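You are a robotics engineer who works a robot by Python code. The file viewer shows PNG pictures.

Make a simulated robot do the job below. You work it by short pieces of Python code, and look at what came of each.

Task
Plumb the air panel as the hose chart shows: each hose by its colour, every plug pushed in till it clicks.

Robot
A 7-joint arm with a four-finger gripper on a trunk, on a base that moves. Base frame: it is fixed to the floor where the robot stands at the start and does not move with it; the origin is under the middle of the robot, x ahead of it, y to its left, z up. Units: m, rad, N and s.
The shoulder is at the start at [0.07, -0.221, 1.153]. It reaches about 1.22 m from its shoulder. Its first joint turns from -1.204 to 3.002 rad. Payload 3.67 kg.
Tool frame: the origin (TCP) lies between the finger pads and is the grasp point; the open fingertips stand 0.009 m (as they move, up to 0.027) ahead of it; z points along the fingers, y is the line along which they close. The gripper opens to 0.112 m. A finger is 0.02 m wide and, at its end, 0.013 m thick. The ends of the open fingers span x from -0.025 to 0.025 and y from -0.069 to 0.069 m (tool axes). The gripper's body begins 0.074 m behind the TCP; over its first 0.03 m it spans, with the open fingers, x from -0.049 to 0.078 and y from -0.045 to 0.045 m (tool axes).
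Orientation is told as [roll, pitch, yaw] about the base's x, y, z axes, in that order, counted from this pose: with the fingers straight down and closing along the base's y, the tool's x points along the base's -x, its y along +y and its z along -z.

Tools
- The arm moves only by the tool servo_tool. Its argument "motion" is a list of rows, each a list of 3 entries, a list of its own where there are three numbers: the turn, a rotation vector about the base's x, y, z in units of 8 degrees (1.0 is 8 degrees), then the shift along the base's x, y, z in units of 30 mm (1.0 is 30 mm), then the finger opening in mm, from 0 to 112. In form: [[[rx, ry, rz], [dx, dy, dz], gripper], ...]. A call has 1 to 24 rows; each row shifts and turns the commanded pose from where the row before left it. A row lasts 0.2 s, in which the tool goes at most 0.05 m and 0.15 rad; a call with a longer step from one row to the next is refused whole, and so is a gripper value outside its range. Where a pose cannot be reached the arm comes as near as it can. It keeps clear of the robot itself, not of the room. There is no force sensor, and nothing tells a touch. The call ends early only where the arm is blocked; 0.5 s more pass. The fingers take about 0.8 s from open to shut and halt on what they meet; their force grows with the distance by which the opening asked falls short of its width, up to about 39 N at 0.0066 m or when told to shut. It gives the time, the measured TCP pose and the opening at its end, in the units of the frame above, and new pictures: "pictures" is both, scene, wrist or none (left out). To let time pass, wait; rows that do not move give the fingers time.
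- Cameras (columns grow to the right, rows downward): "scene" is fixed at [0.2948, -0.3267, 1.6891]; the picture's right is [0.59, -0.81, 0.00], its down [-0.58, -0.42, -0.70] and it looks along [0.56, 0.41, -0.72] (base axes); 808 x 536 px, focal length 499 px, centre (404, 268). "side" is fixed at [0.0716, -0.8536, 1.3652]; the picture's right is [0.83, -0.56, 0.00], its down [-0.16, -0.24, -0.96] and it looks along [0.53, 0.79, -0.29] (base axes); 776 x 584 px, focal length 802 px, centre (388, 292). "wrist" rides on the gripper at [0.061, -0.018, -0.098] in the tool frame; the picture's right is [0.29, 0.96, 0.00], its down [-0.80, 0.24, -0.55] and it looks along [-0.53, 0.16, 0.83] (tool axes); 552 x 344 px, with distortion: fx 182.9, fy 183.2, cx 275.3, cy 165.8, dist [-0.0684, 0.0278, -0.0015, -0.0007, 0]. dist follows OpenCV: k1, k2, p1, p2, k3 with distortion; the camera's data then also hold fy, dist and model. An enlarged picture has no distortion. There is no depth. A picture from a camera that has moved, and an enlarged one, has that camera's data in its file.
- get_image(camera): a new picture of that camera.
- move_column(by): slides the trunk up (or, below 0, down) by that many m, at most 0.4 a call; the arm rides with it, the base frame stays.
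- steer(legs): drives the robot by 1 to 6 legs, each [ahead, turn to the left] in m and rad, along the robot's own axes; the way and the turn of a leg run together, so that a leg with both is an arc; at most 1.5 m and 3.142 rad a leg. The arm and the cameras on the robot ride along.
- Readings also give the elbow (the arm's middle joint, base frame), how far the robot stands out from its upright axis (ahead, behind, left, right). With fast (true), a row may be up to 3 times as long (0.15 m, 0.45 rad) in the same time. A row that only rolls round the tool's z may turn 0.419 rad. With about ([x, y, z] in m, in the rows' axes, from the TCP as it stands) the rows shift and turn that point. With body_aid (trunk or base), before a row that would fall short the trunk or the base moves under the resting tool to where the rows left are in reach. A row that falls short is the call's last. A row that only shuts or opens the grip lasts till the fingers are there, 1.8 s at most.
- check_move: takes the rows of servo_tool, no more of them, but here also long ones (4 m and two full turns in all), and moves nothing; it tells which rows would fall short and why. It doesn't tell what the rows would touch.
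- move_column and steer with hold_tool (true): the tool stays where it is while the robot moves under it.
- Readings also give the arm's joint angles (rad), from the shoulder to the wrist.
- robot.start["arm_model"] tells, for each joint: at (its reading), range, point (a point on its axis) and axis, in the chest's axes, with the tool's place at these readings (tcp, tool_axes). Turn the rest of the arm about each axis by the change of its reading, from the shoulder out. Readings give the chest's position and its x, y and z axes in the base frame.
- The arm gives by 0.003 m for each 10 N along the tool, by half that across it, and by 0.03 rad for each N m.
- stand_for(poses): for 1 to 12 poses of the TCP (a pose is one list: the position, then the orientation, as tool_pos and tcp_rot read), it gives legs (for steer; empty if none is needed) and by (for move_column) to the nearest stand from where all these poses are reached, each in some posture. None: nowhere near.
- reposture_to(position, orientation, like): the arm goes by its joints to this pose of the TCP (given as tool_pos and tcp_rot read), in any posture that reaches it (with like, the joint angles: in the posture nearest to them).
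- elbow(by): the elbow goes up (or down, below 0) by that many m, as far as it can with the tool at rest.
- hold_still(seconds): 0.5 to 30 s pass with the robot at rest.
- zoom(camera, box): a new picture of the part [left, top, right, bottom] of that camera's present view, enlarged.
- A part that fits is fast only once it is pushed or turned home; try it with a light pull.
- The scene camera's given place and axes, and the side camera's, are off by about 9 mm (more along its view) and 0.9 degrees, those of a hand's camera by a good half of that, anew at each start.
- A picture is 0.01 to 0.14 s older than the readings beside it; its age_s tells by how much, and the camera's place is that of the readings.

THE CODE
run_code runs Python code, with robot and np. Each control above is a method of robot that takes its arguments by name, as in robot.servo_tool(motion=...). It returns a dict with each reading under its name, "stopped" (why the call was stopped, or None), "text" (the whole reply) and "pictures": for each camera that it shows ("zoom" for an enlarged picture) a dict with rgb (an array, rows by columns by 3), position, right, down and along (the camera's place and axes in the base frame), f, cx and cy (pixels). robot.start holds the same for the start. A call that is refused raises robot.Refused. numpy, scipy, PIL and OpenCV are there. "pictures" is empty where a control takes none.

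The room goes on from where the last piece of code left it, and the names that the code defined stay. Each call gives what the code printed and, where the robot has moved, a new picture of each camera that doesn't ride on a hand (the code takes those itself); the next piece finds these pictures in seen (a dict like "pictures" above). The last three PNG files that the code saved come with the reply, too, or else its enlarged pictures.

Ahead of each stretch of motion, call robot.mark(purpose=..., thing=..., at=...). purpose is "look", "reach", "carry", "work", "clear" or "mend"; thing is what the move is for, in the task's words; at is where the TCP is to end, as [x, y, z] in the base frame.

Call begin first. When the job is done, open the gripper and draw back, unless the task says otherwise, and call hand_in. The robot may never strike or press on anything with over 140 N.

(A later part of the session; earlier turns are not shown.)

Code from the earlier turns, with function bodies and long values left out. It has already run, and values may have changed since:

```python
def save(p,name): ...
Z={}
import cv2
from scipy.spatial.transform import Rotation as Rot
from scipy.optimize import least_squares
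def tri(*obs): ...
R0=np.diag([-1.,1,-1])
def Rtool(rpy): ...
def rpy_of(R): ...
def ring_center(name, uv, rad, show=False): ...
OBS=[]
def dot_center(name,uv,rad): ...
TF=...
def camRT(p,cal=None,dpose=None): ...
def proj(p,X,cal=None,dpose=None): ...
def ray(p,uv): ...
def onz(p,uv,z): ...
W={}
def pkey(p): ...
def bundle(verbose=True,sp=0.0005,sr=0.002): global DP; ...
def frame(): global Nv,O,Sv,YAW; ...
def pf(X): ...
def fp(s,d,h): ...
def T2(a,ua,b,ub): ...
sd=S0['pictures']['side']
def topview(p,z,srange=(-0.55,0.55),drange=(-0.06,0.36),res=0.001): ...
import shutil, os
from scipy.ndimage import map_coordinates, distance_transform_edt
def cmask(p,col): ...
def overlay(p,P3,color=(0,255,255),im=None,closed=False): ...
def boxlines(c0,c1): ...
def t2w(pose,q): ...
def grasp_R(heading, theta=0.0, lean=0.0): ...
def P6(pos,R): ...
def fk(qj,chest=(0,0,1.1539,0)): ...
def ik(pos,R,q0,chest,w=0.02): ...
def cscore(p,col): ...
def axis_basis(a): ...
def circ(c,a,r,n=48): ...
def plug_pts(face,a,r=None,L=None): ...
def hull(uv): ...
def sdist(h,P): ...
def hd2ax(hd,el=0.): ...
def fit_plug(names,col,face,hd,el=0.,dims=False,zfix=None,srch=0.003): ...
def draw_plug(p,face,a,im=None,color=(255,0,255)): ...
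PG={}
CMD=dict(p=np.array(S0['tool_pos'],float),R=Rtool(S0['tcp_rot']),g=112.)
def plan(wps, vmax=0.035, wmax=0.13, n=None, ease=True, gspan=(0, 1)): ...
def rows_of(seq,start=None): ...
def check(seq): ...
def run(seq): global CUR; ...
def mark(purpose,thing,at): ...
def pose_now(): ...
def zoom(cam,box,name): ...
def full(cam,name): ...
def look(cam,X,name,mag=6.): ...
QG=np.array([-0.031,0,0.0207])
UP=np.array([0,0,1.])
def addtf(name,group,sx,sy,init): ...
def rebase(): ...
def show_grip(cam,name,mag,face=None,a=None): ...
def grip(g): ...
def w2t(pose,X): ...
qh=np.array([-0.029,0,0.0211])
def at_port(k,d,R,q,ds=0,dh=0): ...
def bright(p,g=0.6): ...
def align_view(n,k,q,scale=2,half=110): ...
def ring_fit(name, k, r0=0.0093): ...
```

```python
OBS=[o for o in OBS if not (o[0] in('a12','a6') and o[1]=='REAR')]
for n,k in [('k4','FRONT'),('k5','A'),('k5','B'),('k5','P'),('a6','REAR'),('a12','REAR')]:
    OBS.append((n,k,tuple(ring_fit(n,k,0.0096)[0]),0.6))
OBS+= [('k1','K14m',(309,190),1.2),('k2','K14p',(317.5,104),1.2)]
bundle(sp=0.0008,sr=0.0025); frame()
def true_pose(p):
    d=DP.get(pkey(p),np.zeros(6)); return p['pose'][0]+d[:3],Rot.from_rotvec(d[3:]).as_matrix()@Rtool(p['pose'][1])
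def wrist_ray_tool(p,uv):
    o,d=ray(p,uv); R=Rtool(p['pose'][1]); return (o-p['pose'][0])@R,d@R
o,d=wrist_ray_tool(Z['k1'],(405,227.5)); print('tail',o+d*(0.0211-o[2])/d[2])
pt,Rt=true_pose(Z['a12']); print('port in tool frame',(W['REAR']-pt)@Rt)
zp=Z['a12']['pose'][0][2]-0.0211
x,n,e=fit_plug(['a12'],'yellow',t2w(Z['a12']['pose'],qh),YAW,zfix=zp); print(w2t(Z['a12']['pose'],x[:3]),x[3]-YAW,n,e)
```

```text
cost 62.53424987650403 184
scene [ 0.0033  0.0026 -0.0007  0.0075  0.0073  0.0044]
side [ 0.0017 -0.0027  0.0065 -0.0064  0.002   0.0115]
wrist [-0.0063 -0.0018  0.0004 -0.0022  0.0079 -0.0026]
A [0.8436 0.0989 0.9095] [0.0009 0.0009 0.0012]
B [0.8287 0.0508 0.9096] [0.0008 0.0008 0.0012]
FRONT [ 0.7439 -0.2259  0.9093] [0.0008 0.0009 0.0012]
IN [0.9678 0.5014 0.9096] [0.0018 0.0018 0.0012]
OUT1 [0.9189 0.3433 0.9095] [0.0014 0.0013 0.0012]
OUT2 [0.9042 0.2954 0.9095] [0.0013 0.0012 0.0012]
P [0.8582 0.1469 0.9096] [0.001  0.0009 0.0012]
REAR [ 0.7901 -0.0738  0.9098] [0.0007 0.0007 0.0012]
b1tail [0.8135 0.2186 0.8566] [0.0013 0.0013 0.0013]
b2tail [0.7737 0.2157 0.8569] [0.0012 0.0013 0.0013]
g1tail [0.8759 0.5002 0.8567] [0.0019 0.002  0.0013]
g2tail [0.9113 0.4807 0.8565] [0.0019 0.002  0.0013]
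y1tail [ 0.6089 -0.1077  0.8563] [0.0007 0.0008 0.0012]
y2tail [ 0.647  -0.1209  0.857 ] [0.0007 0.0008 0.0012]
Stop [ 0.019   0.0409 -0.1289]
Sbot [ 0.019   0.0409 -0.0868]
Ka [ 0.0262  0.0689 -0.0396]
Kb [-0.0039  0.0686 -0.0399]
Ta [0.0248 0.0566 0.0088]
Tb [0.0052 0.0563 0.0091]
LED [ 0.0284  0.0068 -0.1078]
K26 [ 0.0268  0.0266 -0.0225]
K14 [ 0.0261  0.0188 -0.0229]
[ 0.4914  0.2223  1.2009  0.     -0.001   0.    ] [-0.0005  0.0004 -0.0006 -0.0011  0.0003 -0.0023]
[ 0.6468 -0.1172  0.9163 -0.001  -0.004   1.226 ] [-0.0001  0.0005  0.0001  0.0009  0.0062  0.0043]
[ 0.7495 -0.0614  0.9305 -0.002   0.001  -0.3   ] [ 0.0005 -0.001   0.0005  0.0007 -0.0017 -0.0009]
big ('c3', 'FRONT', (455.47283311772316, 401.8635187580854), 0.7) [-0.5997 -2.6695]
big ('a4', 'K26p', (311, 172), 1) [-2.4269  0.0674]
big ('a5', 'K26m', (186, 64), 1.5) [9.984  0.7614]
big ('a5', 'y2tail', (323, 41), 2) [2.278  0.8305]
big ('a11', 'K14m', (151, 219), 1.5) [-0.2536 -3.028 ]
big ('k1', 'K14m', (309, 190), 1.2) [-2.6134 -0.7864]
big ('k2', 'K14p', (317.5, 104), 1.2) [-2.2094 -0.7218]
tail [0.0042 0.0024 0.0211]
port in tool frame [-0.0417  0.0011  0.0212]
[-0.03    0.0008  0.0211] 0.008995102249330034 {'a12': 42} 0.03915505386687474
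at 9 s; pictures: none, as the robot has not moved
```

```python
for n in ['w1','a5','a6','a8','a10','a12','k1','k4']:
    p=Z[n]; R=Rtool(p['pose'][1]); print(n,(p['position']-p['pose'][0])@R,p['right']@R,p['along']@R,p['f'],p['cx'],p['cy'],p['age_s'])
for n,k,uv,s in OBS:
    if Z[n]['cam']=='wrist' and k in TF:
        o,d=wrist_ray_tool(Z[n],uv); print(n,k,o,o+d*(0.0264-o[0])/d[0],o+d*(-0.0224-o[2])/d[2])
```

```text
w1 [ 0.0604 -0.0178 -0.0976] [ 0.2887  0.9575 -0.0002] [-0.5301  0.1599  0.8327] 624.9 259.1 105.7 0.068
a5 [ 0.0609 -0.0187 -0.0989] [0.2855 0.9583 0.001 ] [-0.5305  0.1573  0.833 ] 722.1 305.3 204.3 0.066
a6 [ 0.0609 -0.0187 -0.0989] [0.2855 0.9583 0.001 ] [-0.5305  0.1573  0.833 ] 868.0 1066.4 -50.3 0.066
a8 [ 0.0618 -0.0191 -0.0984] [ 0.2878  0.9576 -0.0007] [-0.5314  0.1604  0.8317] 721.2 285.0 144.1 0.07
a10 [ 0.0618 -0.0191 -0.0985] [ 0.2879  0.9576 -0.001 ] [-0.5314  0.1607  0.8317] 721.2 285.0 144.1 0.084
a12 [ 0.0594 -0.0159 -0.0965] [0.288  0.9577 0.0011] [-0.5312  0.1588  0.8323] 907.3 317.9 99.1 0.084
k1 [ 0.0594 -0.0159 -0.0965] [0.288  0.9577 0.0011] [-0.5312  0.1588  0.8323] 717.2 366.0 312.4 0.084
k4 [ 0.0594 -0.0159 -0.0965] [0.288  0.9577 0.0011] [-0.5312  0.1588  0.8323] 710.9 1089.5 271.4 0.084
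a5 K26m [ 0.0603 -0.0251 -0.0976] [ 0.0264 -0.0282 -0.0223] [ 0.0264 -0.0282 -0.0224]
k1 K14m [ 0.0588 -0.0223 -0.0952] [ 0.0264 -0.0185 -0.0235] [ 0.0259 -0.0184 -0.0224]
k2 K14p [ 0.0588 -0.0223 -0.0952] [ 0.0264  0.0188 -0.0235] [ 0.0259  0.0194 -0.0224]
at 9 s; pictures: none, as the robot has not moved
```

```python
MP=np.array([0.061,-0.018,-0.098]); MR=np.array([[0.2880,0.9576,0.],[0,0,0],[-0.5310,0.1597,0.8322]]); MR[1]=np.cross(MR[2],MR[0]); U_,_,V_=np.linalg.svd(MR.T); MR=U_@V_
def fixwrist(p):
    if p['cam']!='wrist' or 'given' in p: return p
    Rc=np.stack([p['right'],p['down'],p['along']],1); U,_,Vt=np.linalg.svd(Rc); Rc=U@Vt
    Rt=Rc@MR.T; p['given']=(np.array(p['position'])-Rt@MP,Rt)
    R=Rtool(p['pose'][1]); C=R@MR; p['position']=p['pose'][0]+R@MP; p['right'],p['down'],p['along']=C.T
    return p
for n in Z: fixwrist(Z[n])
_zoom0,_full0=zoom,full
def zoom(cam,box,name): return fixwrist(_zoom0(cam,box,name))
def full(cam,name): return fixwrist(_full0(cam,name))
bundle(sp=0.0012,sr=0.003); frame()
for n in ['w1','a5','a12']:
    p=Z[n]; print(n,'camera-derived minus reading',p['given'][0]-p['pose'][0],Rot.from_matrix(p['given'][1]@Rtool(p['pose'][1]).T).as_rotvec())
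pt,Rt=true_pose(Z['a12']); print('port in tool frame',(W['REAR']-pt)@Rt)
x,n,e=fit_plug(['a12'],'yellow',t2w(Z['a12']['pose'],qh),YAW,zfix=zp); print(w2t(Z['a12']['pose'],x[:3]),x[3]-YAW,n,e)
for nm in ['a8','a10']:
    x,n,e=fit_plug([nm],'yellow',t2w(Z[nm]['pose'],qh),1.224,zfix=Z[nm]['pose'][0][2]-0.0211); print(w2t(Z[nm]['pose'],x[:3]),x[3]-Z[nm]['pose'][1][2],n,e)
```

```text
cost 17.16212948309266 184
scene [ 0.0043  0.0022 -0.0003  0.0066  0.0056  0.0036]
side [ 0.0035 -0.0027  0.0074 -0.0064 -0.0001  0.0117]
wrist [-0.0051 -0.0007  0.0007  0.002   0.0044 -0.0029]
A [0.8423 0.0989 0.91  ] [0.0011 0.001  0.0013]
B [0.8276 0.051  0.91  ] [0.0011 0.0009 0.0013]
FRONT [ 0.7427 -0.2263  0.91  ] [0.001  0.001  0.0013]
IN [0.9654 0.5007 0.91  ] [0.002  0.0021 0.0013]
OUT1 [0.917  0.3429 0.91  ] [0.0016 0.0016 0.0013]
OUT2 [0.9024 0.295  0.91  ] [0.0015 0.0014 0.0013]
P [0.8569 0.1467 0.91  ] [0.0012 0.0011 0.0013]
REAR [ 0.7894 -0.0734  0.91  ] [0.001  0.0009 0.0013]
b1tail [0.812  0.2183 0.8572] [0.0015 0.0015 0.0014]
b2tail [0.7722 0.2153 0.8575] [0.0014 0.0014 0.0014]
g1tail [0.8736 0.4992 0.8574] [0.002  0.0023 0.0015]
g2tail [0.909  0.4798 0.8572] [0.0021 0.0023 0.0015]
y1tail [ 0.6082 -0.1081  0.857 ] [0.0009 0.0009 0.0014]
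y2tail [ 0.6461 -0.1212  0.8577] [0.0009 0.0009 0.0014]
Stop [ 0.019   0.0407 -0.1289]
Sbot [ 0.019   0.0407 -0.0869]
Ka [ 0.0262  0.0687 -0.0397]
Kb [-0.0038  0.0684 -0.04  ]
Ta [0.0249 0.0566 0.0088]
Tb [0.0053 0.0562 0.0091]
LED [ 0.0286  0.0066 -0.1078]
K26 [ 0.0261  0.0262 -0.0221]
K14 [ 0.0263  0.0193 -0.0226]
[ 0.4914  0.2223  1.2009  0.     -0.001   0.    ] [-0.0009  0.0001 -0.0006  0.0013 -0.     -0.    ]
[ 0.6468 -0.1172  0.9163 -0.001  -0.004   1.226 ] [-0.0002 -0.0001  0.0006  0.0002  0.0002 -0.001 ]
[ 0.7495 -0.0614  0.9305 -0.002   0.001  -0.3   ] [ 0.0008  0.0001 -0.0001  0.001  -0.     -0.0009]
w1 camera-derived minus reading [ 0.0005  0.0002 -0.0005] [-0.0001  0.001   0.0006]
a5 camera-derived minus reading [ 0.001  -0.0003  0.0008] [-0.0014 -0.0009 -0.0025]
a12 camera-derived minus reading [ 0.0021  0.0014 -0.0015] [-0.0011  0.0001 -0.    ]
port in tool frame [-0.0409 -0.      0.0203]
[-0.0298 -0.      0.0211] 0.0005353874043450002 {'a12': 42} 0.04502608365985318
[-0.0295  0.0021  0.021 ] -0.0002389930927084727 {'a8': 80} 0.07924395403349843
[-0.0298 -0.0003  0.021 ] -0.008309925521557293 {'a10': 32} 0.043043099034553105
at 9 s; pictures: none, as the robot has not moved
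```

```python
def align_view(n,k,q,scale=2,half=110):
    p=Z[n]; pt,Rt=true_pose(p); f=pt+Rt@q; a=-Rt[:,0]
    if p['cam']=='wrist':
        p=dict(p); C=Rt@MR; p['position']=pt+Rt@MP; p['right'],p['down'],p['along']=C.T
    c=proj(p,W[k]-0.006*Nv); x0=int(np.clip(c[0]-half*1.3,0,p['rgb'].shape[1]-2.6*half)); y0=int(np.clip(c[1]-half,0,p['rgb'].shape[0]-2*half))
    sub=cv2.resize(bright(p)[y0:y0+2*half,x0:x0+int(2.6*half)],None,fx=scale,fy=scale,interpolation=cv2.INTER_CUBIC)
    pp=dict(p); pp.update(rgb=sub,f=p['f']*scale,cx=(p['cx']-x0)*scale,cy=(p['cy']-y0)*scale)
    im=draw_plug(pp,f,a); overlay(pp,circ(W[k],Nv,0.0096),im=im,closed=True); overlay(pp,circ(W[k],Nv,0.0035),im=im,closed=True)
    return np.hstack([sub,im])
qh=np.array([-0.0298,0,0.0205])
save(np.vstack([align_view('a11','REAR',qh),align_view('a12','REAR',qh)]),'al.png')
```

```text
at 9 s; pictures: al.png
```

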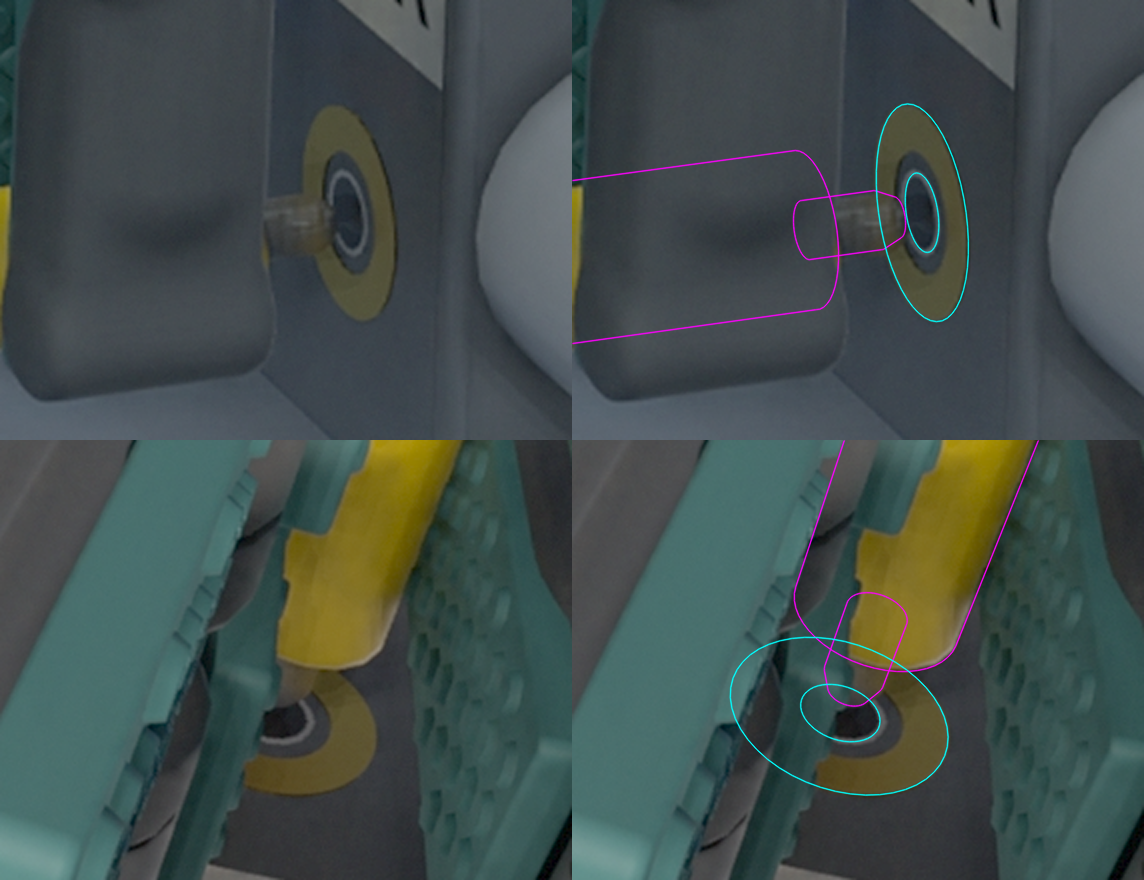

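```python
def push(dist,lat=np.zeros(3),step=0.004,hold=1):
    p0=CMD['p'].copy(); n=max(1,int(np.ceil(abs(dist)/step)))
    seq=[(p0+lat+Nv*dist*(i+1)/n,CMD['R'],CMD['g']) for i in range(n)]; seq+=seq[-1:]*hold
    return run(seq)
mark('work','yellow hose plug into cylinder REAR',CMD['p']+0.0111*Nv)
push(0.014,0.0005*UP)
def port_in_tool(n,k,guess):
    # where the port lies in the tool frame, from its ring in a wrist picture (ray) 
    uv,c,r,m=ring_fit(n,k,0.0096); o,d=wrist_ray_tool(Z[n],uv); return o+d*(guess-o[2])/d[2],m
look('side',W['REAR']-0.015*Nv+0.015*UP,'a14',8); look('wrist',W['REAR']-0.005*Nv,'a15',5); look('side',t2w(pose_now(),[0,0,-0.1]),'a16',6)
save(bright(Z['a14']),'a14.png'); save(cv2.resize(bright(Z['a15']),None,fx=1.6,fy=1.6,interpolation=cv2.INTER_CUBIC),'a15.png')
print(pf(t2w(pose_now(),qh))-pf(W['REAR']))
```

```text
rows 5 t 10.4 pos [0.761, -0.0636, 0.9291] err(s,d,h) mm [-0.9  2.1 -1.9] rot err [ 0.0013  0.0143 -0.0004] gap 0.0138 q [2.325, 0.091, 0.401, 1.712, -0.517, -0.754, 0.922]
[-0.001   0.0005 -0.0019]
at 10 s; pictures: scene, side, a16.png, a14.png, a15.png
```

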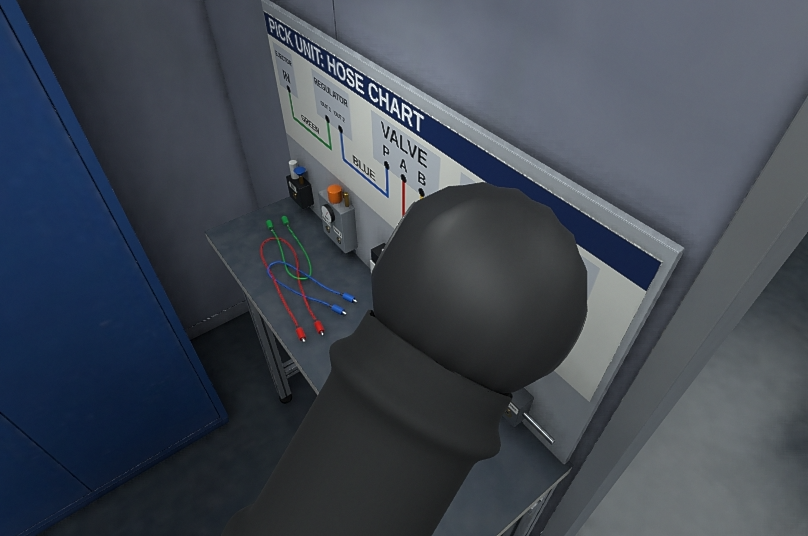

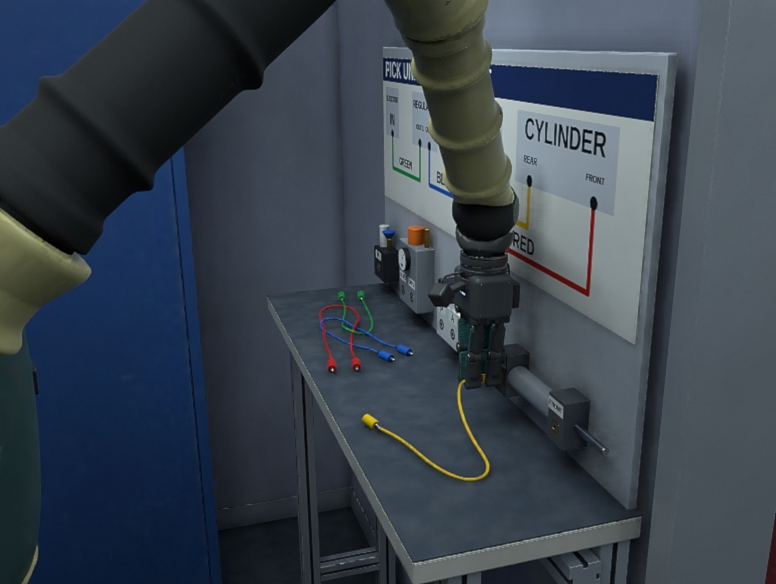

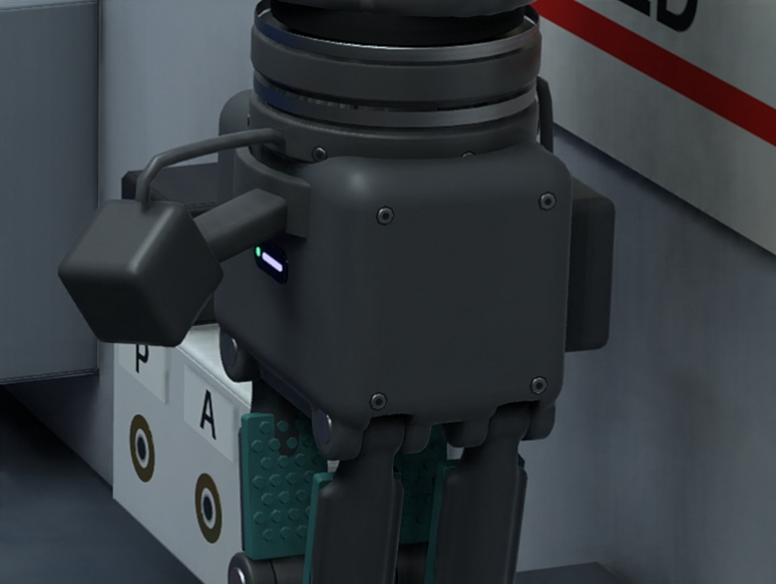

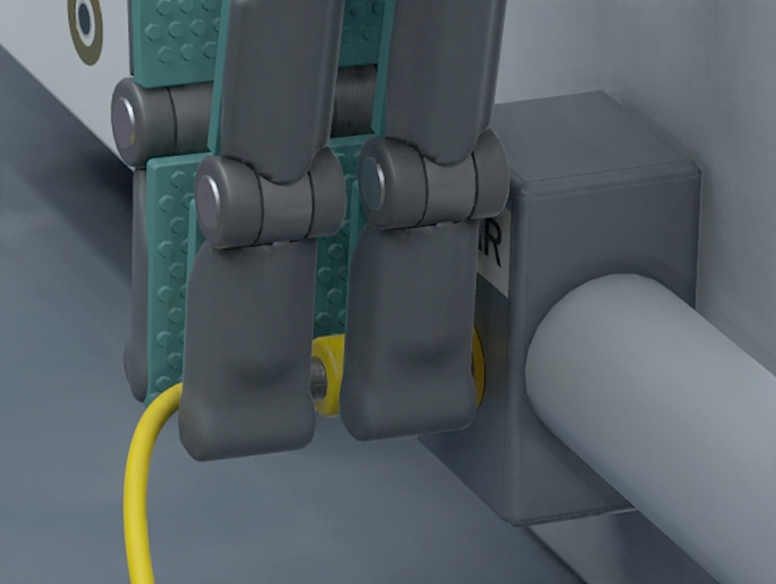

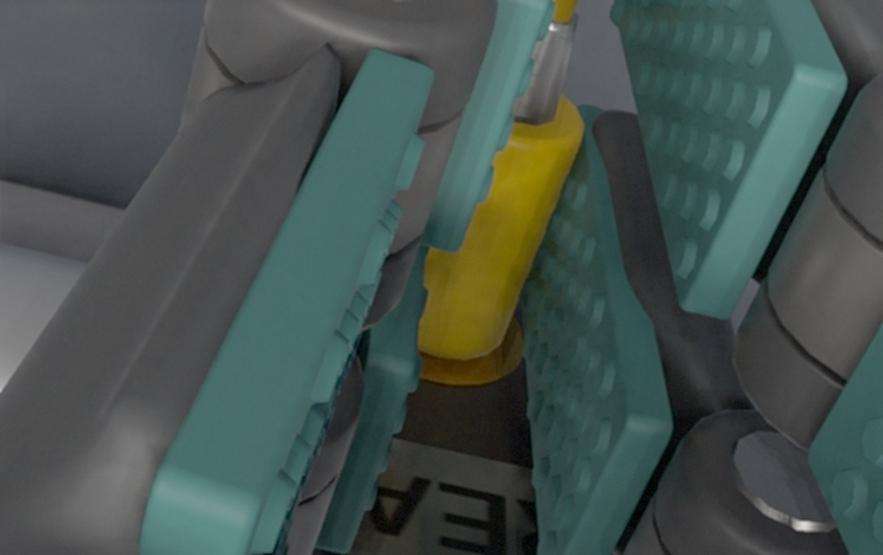

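```python
def inhand(n,col,q):
    # plug pose in the tool frame from a wrist picture, at known depth q[2] along the tool
    p=Z[n]; pp=dict(p); C=R0@MR; pp.update(position=R0@MP,right=C[:,0],down=C[:,1],along=C[:,2],pose=(np.zeros(3),np.zeros(3))); Z['_t']=pp
    x,nn,e=fit_plug(['_t'],col,R0@q,0.,zfix=-q[2]); return R0.T@x[:3],x[3],nn['_t'],e
def port_ray(n,k):
    uv,c,r,m=ring_fit(n,k,0.0096); o,d=wrist_ray_tool(Z[n],uv); return o,d,uv,m
q,yw,nn,e=inhand('a15','yellow',np.array([-0.0298,0,0.0208])); print('plug in hand',q,yw,nn,e)
print('before',inhand('a12','yellow',np.array([-0.0298,0,0.0208])))
p=Z['a15']
for uv in [(470/1.6,384/1.6)]:
    o,d=wrist_ray_tool(p,uv); print('ring top edge at x',o+d*(0.0208-0.0096-o[2])/d[2])
o,d=wrist_ray_tool(p,(455/1.6,358/1.6)); print('plug top edge at x',o+d*(0.0208-0.007-o[2])/d[2])
for n,uv in [('a11',(264,388)),('a14',(317,376))]:
    o,d=ray(Z[n],uv); t=(pf(W['REAR'])[0]-pf(o)[0])/(d@Sv); print(n,'rear face centre',pf(o+t*d)-pf(W['REAR']))
for n,k,uv,s in [('a16','S1',(385.5,216),0.8),('a16','S2',(547.5,201),0.8),('a16','S3',(378.5,401),0.8),('a16','S4',(539.5,385),0.8),('a16','LED',(258.5,251.5),1),('a14','K14p',(123,122),1.5),('a14','K14m',(207,203),1.5)]:
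    OBS.append((n,k,uv,s))
look('wrist',W['FRONT'],'k6',4); look('wrist',W['A'],'k7',4)
for n,k in [('k6','FRONT'),('k7','A'),('k7','B'),('k7','P')]: OBS.append((n,k,tuple(ring_fit(n,k,0.0096)[0]),0.6))
bundle(False,sp=0.0012,sr=0.003); frame()
for n in ['a12','a15']:
    pt,Rt=true_pose(Z[n]); print(n,'port in tool frame',(W['REAR']-pt)@Rt, 'tcp',pf(pt)-pf(W['REAR']),rpy_of(Rt))
print('cmd',pf(CMD['p'])-pf(W['REAR']))
os.remove('k6.png'); os.remove('k7.png')
save(np.vstack([align_view('a14','REAR',q),align_view('a15','REAR',q)]),'al.png')
```

```text
plug in hand [-0.0296 -0.0001  0.0208] 0.0025885664219961043 36 0.03290404404842278
before (array([-0.0296, -0.0001,  0.0208]), np.float64(0.0034383853157984763), 42, np.float64(0.0475213228255865))
ring top edge at x [-0.0301  0.0033  0.0112]
plug top edge at x [-0.0295  0.0016  0.0138]
a11 rear face centre [ 0.      0.0376 -0.0002]
a14 rear face centre [0.     0.0276 0.0007]
a12 port in tool frame [-0.0409  0.      0.0204] tcp [-0.0002  0.0408  0.0204] [-0.0014  0.0015 -0.3008]
a15 port in tool frame [-0.0312 -0.      0.0211] tcp [-0.0002  0.0309  0.0215] [-0.0022  0.0139 -0.3005]
cmd [0.0001 0.0282 0.0218]
at 10 s; pictures: al.png
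```

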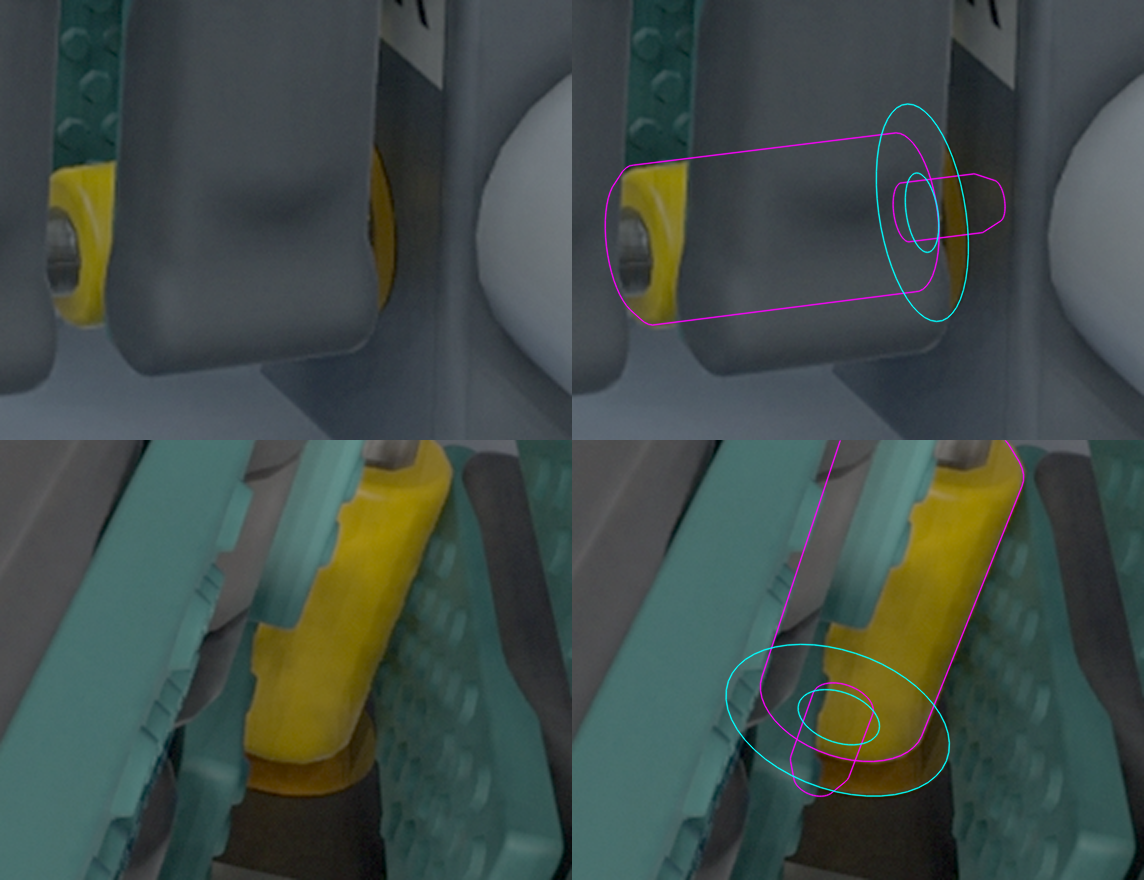

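```python
def rear_d(n,col,k,guess):
    # distance of the plug body's rear end from the port's face, from the yellow/colour patch seen between the finger pairs
    p=Z[n]; S_=cscore(p,col); ds=np.arange(guess-0.006,guess+0.006,0.00005); out=[]
    return ds
push(0.002,step=0.002)
look('side',W['REAR']-0.015*Nv+0.015*UP,'a17',8); look('wrist',W['REAR']-0.005*Nv,'a18',5)
def crop(n,X,hw=130,hh=90,sc_=2):
    p=Z[n]; c=proj(p,X); M=np.array([[sc_,0,hw*sc_-sc_*(c[0]-.5)],[0,sc_,hh*sc_-sc_*(c[1]-.5)]],float)
    im=cv2.warpAffine(bright(p),M,(2*hw*sc_,2*hh*sc_),flags=cv2.INTER_CUBIC)
    return im
def stack(names,X,**kw):
    ims=[crop(n,X,**kw) for n in names]; im=np.vstack(ims).copy()
    for x in range(0,im.shape[1],40): im[::6,x]=(255,0,255)
    return im
save(np.hstack([stack(['a14','a17'],W['REAR']-0.012*Nv),stack(['a15','a18'],W['REAR']-0.012*Nv)]),'al.png')
print(inhand('a18','yellow',q))
```

```text
rows 2 t 10.8 pos [0.7606, -0.0641, 0.9304] err(s,d,h) mm [-0.3  4.4 -0.6] rot err [ 0.0007  0.0124 -0.0004] gap 0.0138 q [2.323, 0.091, 0.401, 1.709, -0.517, -0.754, 0.918]
(array([-0.0311,  0.    ,  0.0208]), np.float64(0.00598391658035585), 39, np.float64(0.12199070680769125))
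at 11 s; pictures: scene, side, a17.png, a18.png, al.png
```

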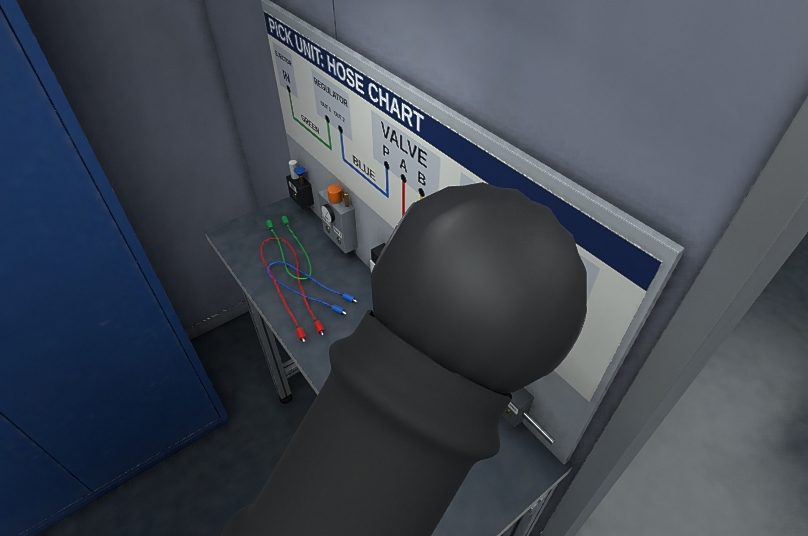

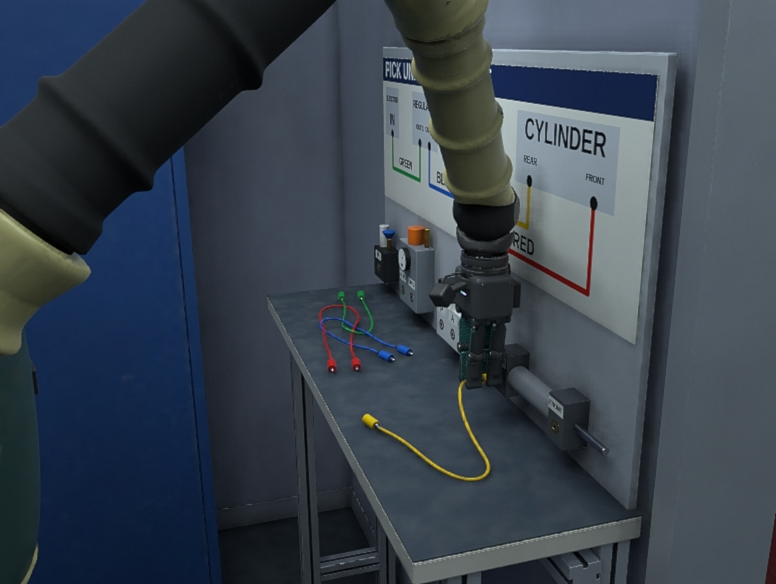

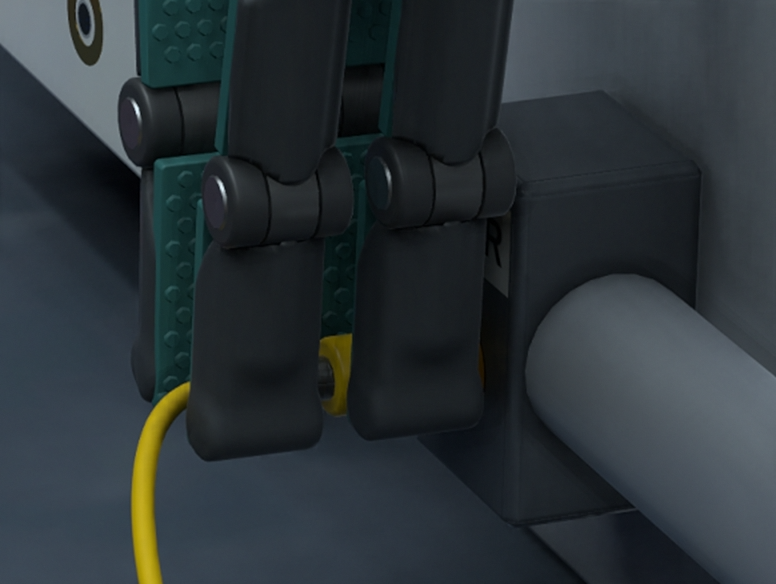

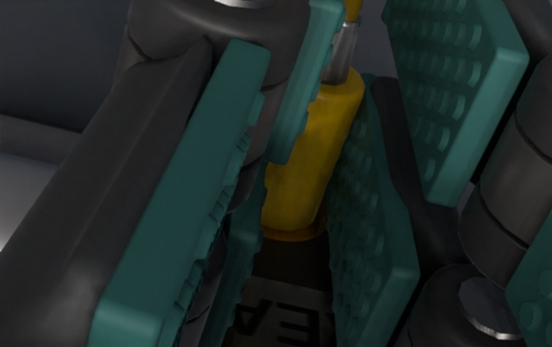

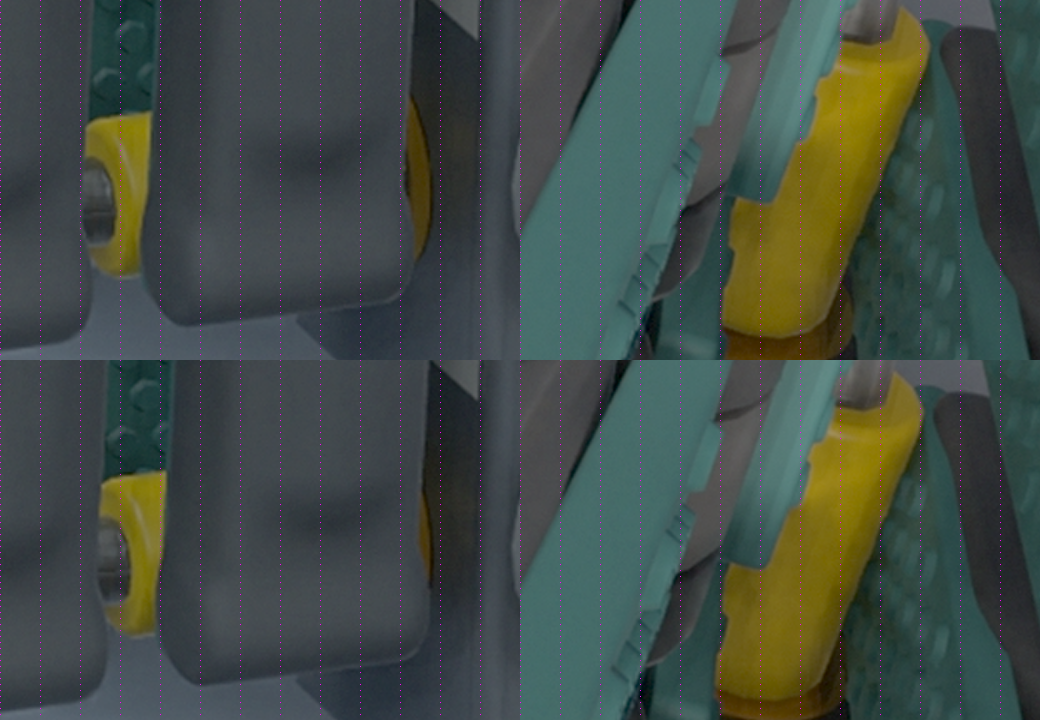

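```python
push(0.0015,step=0.002)
look('side',W['REAR']-0.015*Nv+0.015*UP,'a19',8); look('wrist',W['REAR']-0.005*Nv,'a20',5)
os.remove('a19.png')
save(np.hstack([stack(['a17','a19'],W['REAR']-0.012*Nv),stack(['a18','a20'],W['REAR']-0.005*Nv)]),'al.png')
```

```text
rows 2 t 11.3 pos [0.7606, -0.0642, 0.9305] err(s,d,h) mm [-0.2  5.8 -0.5] rot err [0.0009 0.0165 0.0016] gap 0.0138 q [2.321, 0.093, 0.401, 1.707, -0.517, -0.757, 0.916]
at 11 s; pictures: scene, side, a20.png, al.png
```

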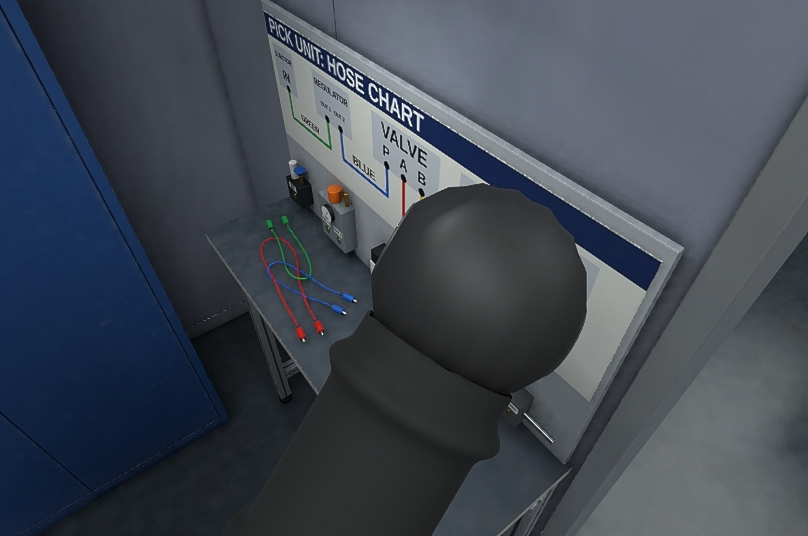

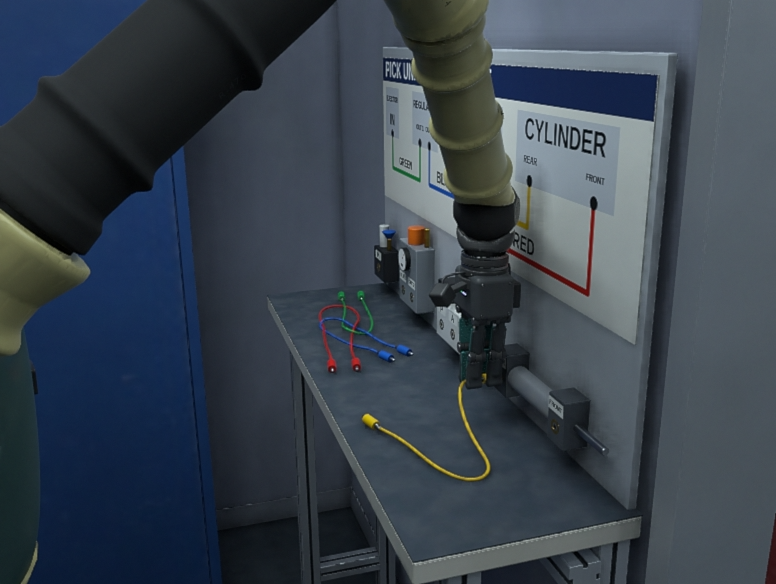

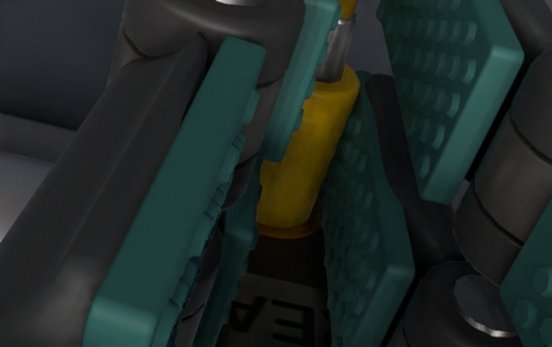

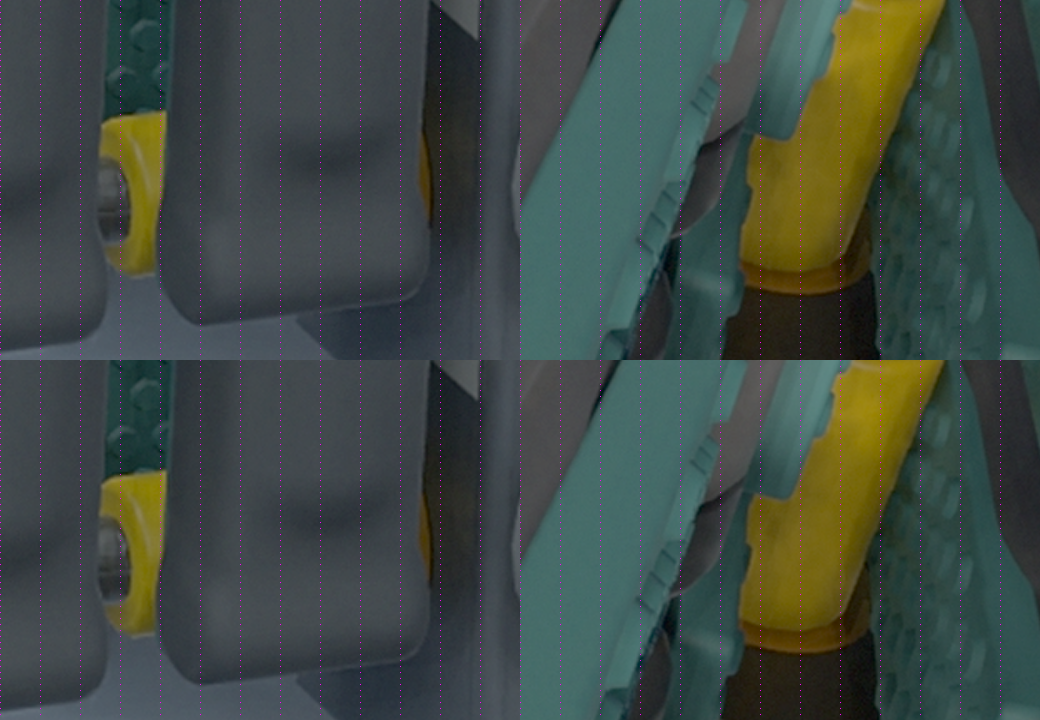

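```python
push(-0.0073,step=0.004)
look('side',W['REAR']-0.015*Nv+0.015*UP,'a21',8); look('wrist',W['REAR']-0.005*Nv,'a22',5)
os.remove('a21.png'); os.remove('a22.png')
save(np.hstack([stack(['a19','a21'],W['REAR']-0.012*Nv),stack(['a20','a22'],W['REAR']-0.005*Nv)]),'al.png')
```

```text
rows 3 t 12.0 pos [0.7604, -0.0642, 0.9301] err(s,d,h) mm [-0.1 -1.3 -0.9] rot err [ 0.0012  0.0038 -0.0004] gap 0.0138 q [2.33, 0.087, 0.398, 1.719, -0.52, -0.738, 0.923]
at 12 s; pictures: scene, side, al.png
```

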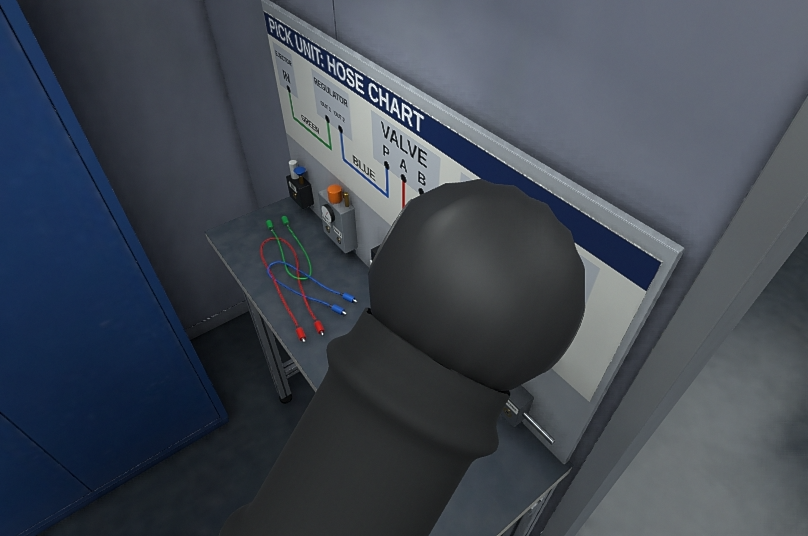

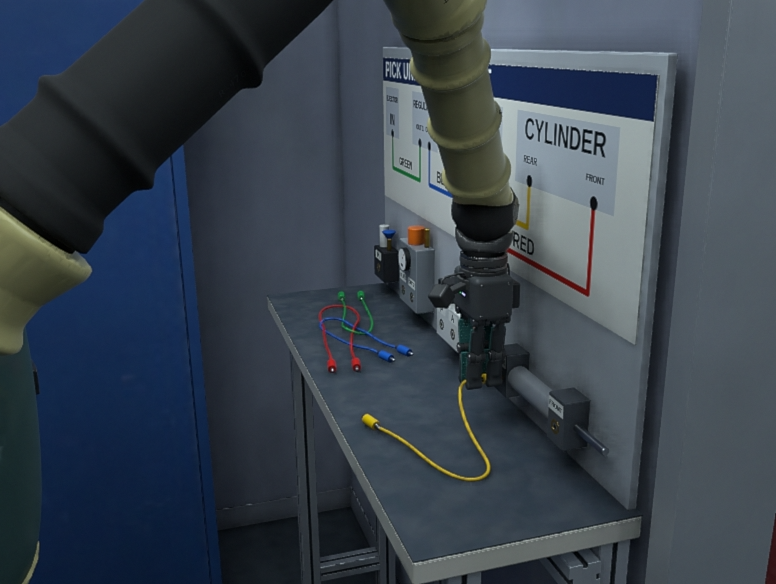

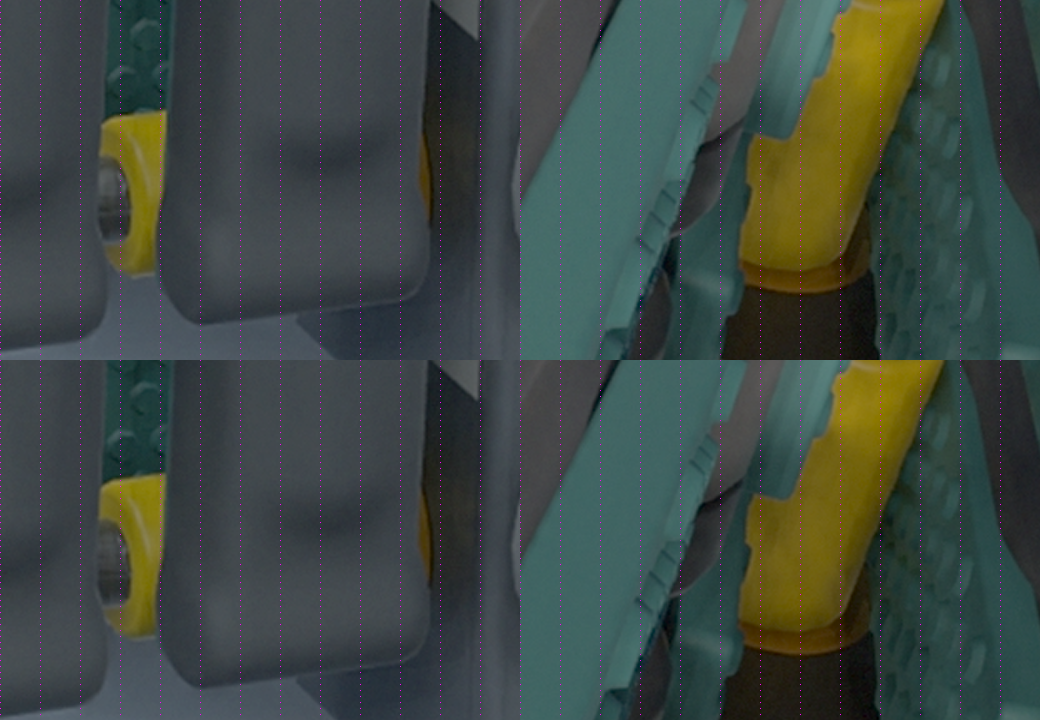

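```python
push(-0.0012,step=0.004)
look('side',W['REAR']-0.015*Nv+0.015*UP,'a23',8); look('wrist',W['REAR']-0.005*Nv,'a24',5)
os.remove('a23.png'); os.remove('a24.png')
save(np.hstack([stack(['a19','a23'],W['REAR']-0.012*Nv),stack(['a20','a24'],W['REAR']-0.005*Nv)]),'al.png')
```

```text
rows 2 t 12.5 pos [0.7603, -0.0641, 0.93] err(s,d,h) mm [-0.2 -2.4 -1. ] rot err [-0.0022 -0.0004 -0.0014] gap 0.0138 q [2.332, 0.084, 0.394, 1.723, -0.52, -0.735, 0.925]
at 13 s; pictures: scene, side, al.png
```

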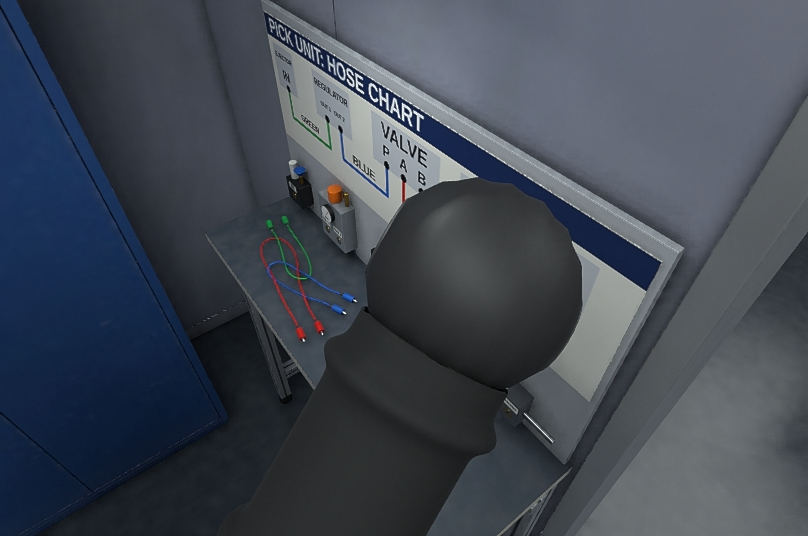

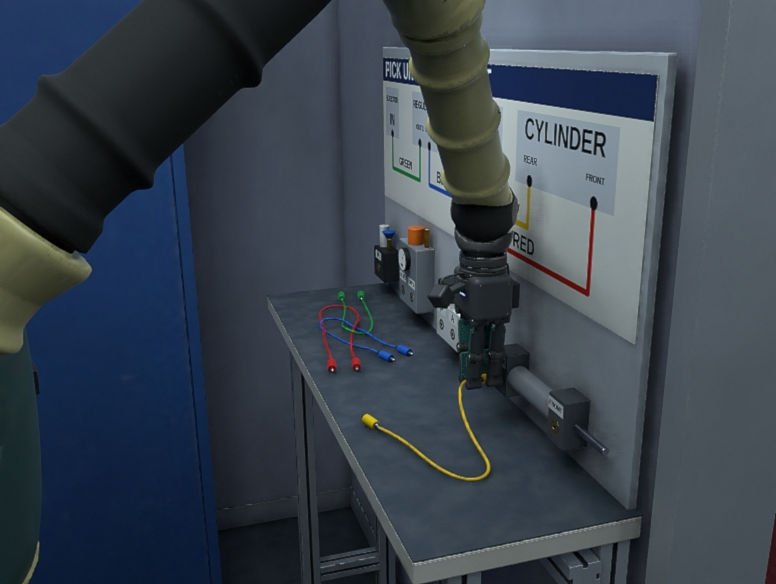

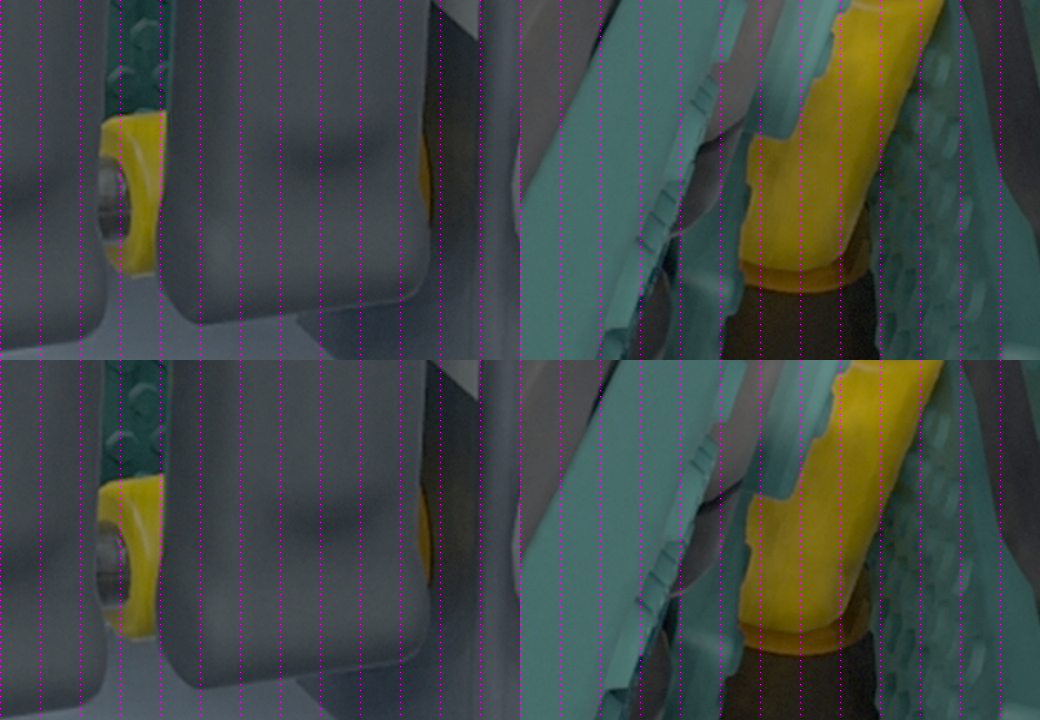

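```python
ZP=0.8570
def rough_plug(n,col,uv_face,uv_tail):
    a=onz(Z[n],uv_face,ZP); b=onz(Z[n],uv_tail,ZP); d=a-b; return a,np.arctan2(d[1],d[0])
X0=onz(sd,(369,421),ZP); p=look('side',X0,'p1',6)
f0,h0=rough_plug('p1','yellow',proj(p,onz(sd,(366,418),ZP)),proj(p,onz(sd,(378,427),ZP)))
x,n,e=fit_plug(['p1'],'yellow',f0,h0,zfix=ZP,srch=0.004); print(x,pf(x[:3]),np.degrees(x[3]-YAW),n,e); PG['y1']=x
save(draw_plug(p,x[:3],hd2ax(*x[3:5])),'p1.png')
# recheck the table height of a plug's axis with the present calibration
x2,n,e=fit_plug(['x4','x5','a5'],'yellow',PG['y2'][:3],PG['y2'][3]); print(x2,pf(x2[:3]))
```

```text
[0.6217 0.015  0.857  1.5649 0.0013 0.0068 0.026 ] [ 0.1453  0.1866 -0.0522] 106.68449792216505 {'p1': 81} 0.11900628927296023
[ 0.6584 -0.0875  0.856   1.225   0.0022  0.0069  0.026 ] [ 0.2326  0.1215 -0.0533]
at 13 s; pictures: p1.png
```

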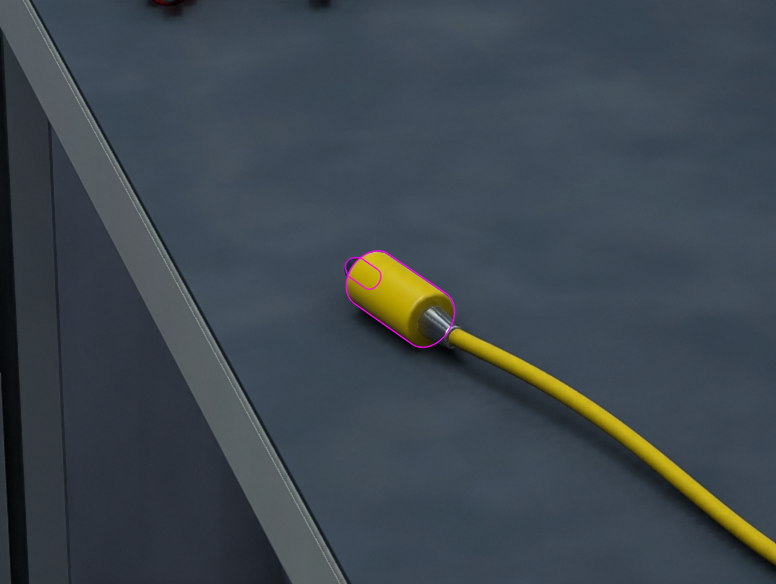

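```python
ZP=O[2]-0.0533
x,n,e=fit_plug(['p1'],'yellow',x[:3],x[3],zfix=ZP); PG['y1']=x
def grasp_pose(x,lean=0.):
    R=grasp_R(x[3],0,lean); return np.r_[x[:2],ZP]-R@QG,R
pg,Rg=grasp_pose(PG['y1'])
mark('clear','yellow hose plug in cylinder REAR',CMD['p']+0.035*UP-0.012*Nv); grip(27.)
p0=CMD['p'].copy()
seq=plan([(p0+0.03*UP-0.008*Nv,None,None),(0.5*(p0+pg)+0.055*UP,grasp_R(0.5*(YAW+x[3])),None),(pg+0.032*UP,Rg,None)],vmax=0.03)
check(seq); run(seq[:3]) if False else None
mark('reach','second yellow hose plug',pg); run(seq)
def best_pose(p):
    # mean of the tool reading, the wrist camera's reported place and the commanded pose
    pos=(p['pose'][0]+p['given'][0]+CMD['p'])/3
    R=Rot.from_matrix(np.array([Rtool(p['pose'][1]),p['given'][1]])).mean().as_matrix(); return pos,R
def at_pose(p,pos,R):
    p=dict(p); C=R@MR; p['position']=pos+R@MP; p['right'],p['down'],p['along']=C.T; return p
def see_plug(key,col,name,extra=()):
    x=PG[key]; p=look('wrist',x[:3]-0.013*hd2ax(x[3]),name,5); pos,R=best_pose(p); Z['_w']=at_pose(p,pos,R)
    y,n,e=fit_plug(['_w'],col,x[:3],x[3],zfix=ZP); print('wrist sees plug at',pf(y[:3]),np.degrees(y[3]-YAW),'was',pf(x[:3]),np.degrees(x[3]-YAW),n,round(e,3))
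    save(draw_plug(dict(Z['_w'],rgb=bright(p,0.75)),y[:3],hd2ax(*y[3:5])),name+'.png'); return y,pos,R
y,pos,R=see_plug('y1','yellow','p2')
look('side',W['REAR']-0.012*Nv,'p3',6)
```

```text
rows 1 t 13.4 pos [0.7578, -0.0644, 0.9315] err(s,d,h) mm [ 0.8 -0.   0.5] rot err [-0.0009 -0.0029  0.0006] gap 0.0276 q [2.335, 0.084, 0.396, 1.728, -0.52, -0.731, 0.927]
check: every row is in reach
rows 18 t 17.3 pos [0.6234, -0.0136, 0.9101] err(s,d,h) mm [-0.8 -0.5  1.5] rot err [ 0.001  -0.002   0.0021] gap 0.0276 q [2.267, 0.267, 0.691, 2.03, -1.07, -0.784, -0.328]
wrist sees plug at [ 0.1442  0.1863 -0.0533] 107.10654601465077 was [ 0.1432  0.1861 -0.0533] 106.74416764490361 {'_w': 80} 0.032
at 17 s; pictures: scene, side, p2.png, p3.png
```

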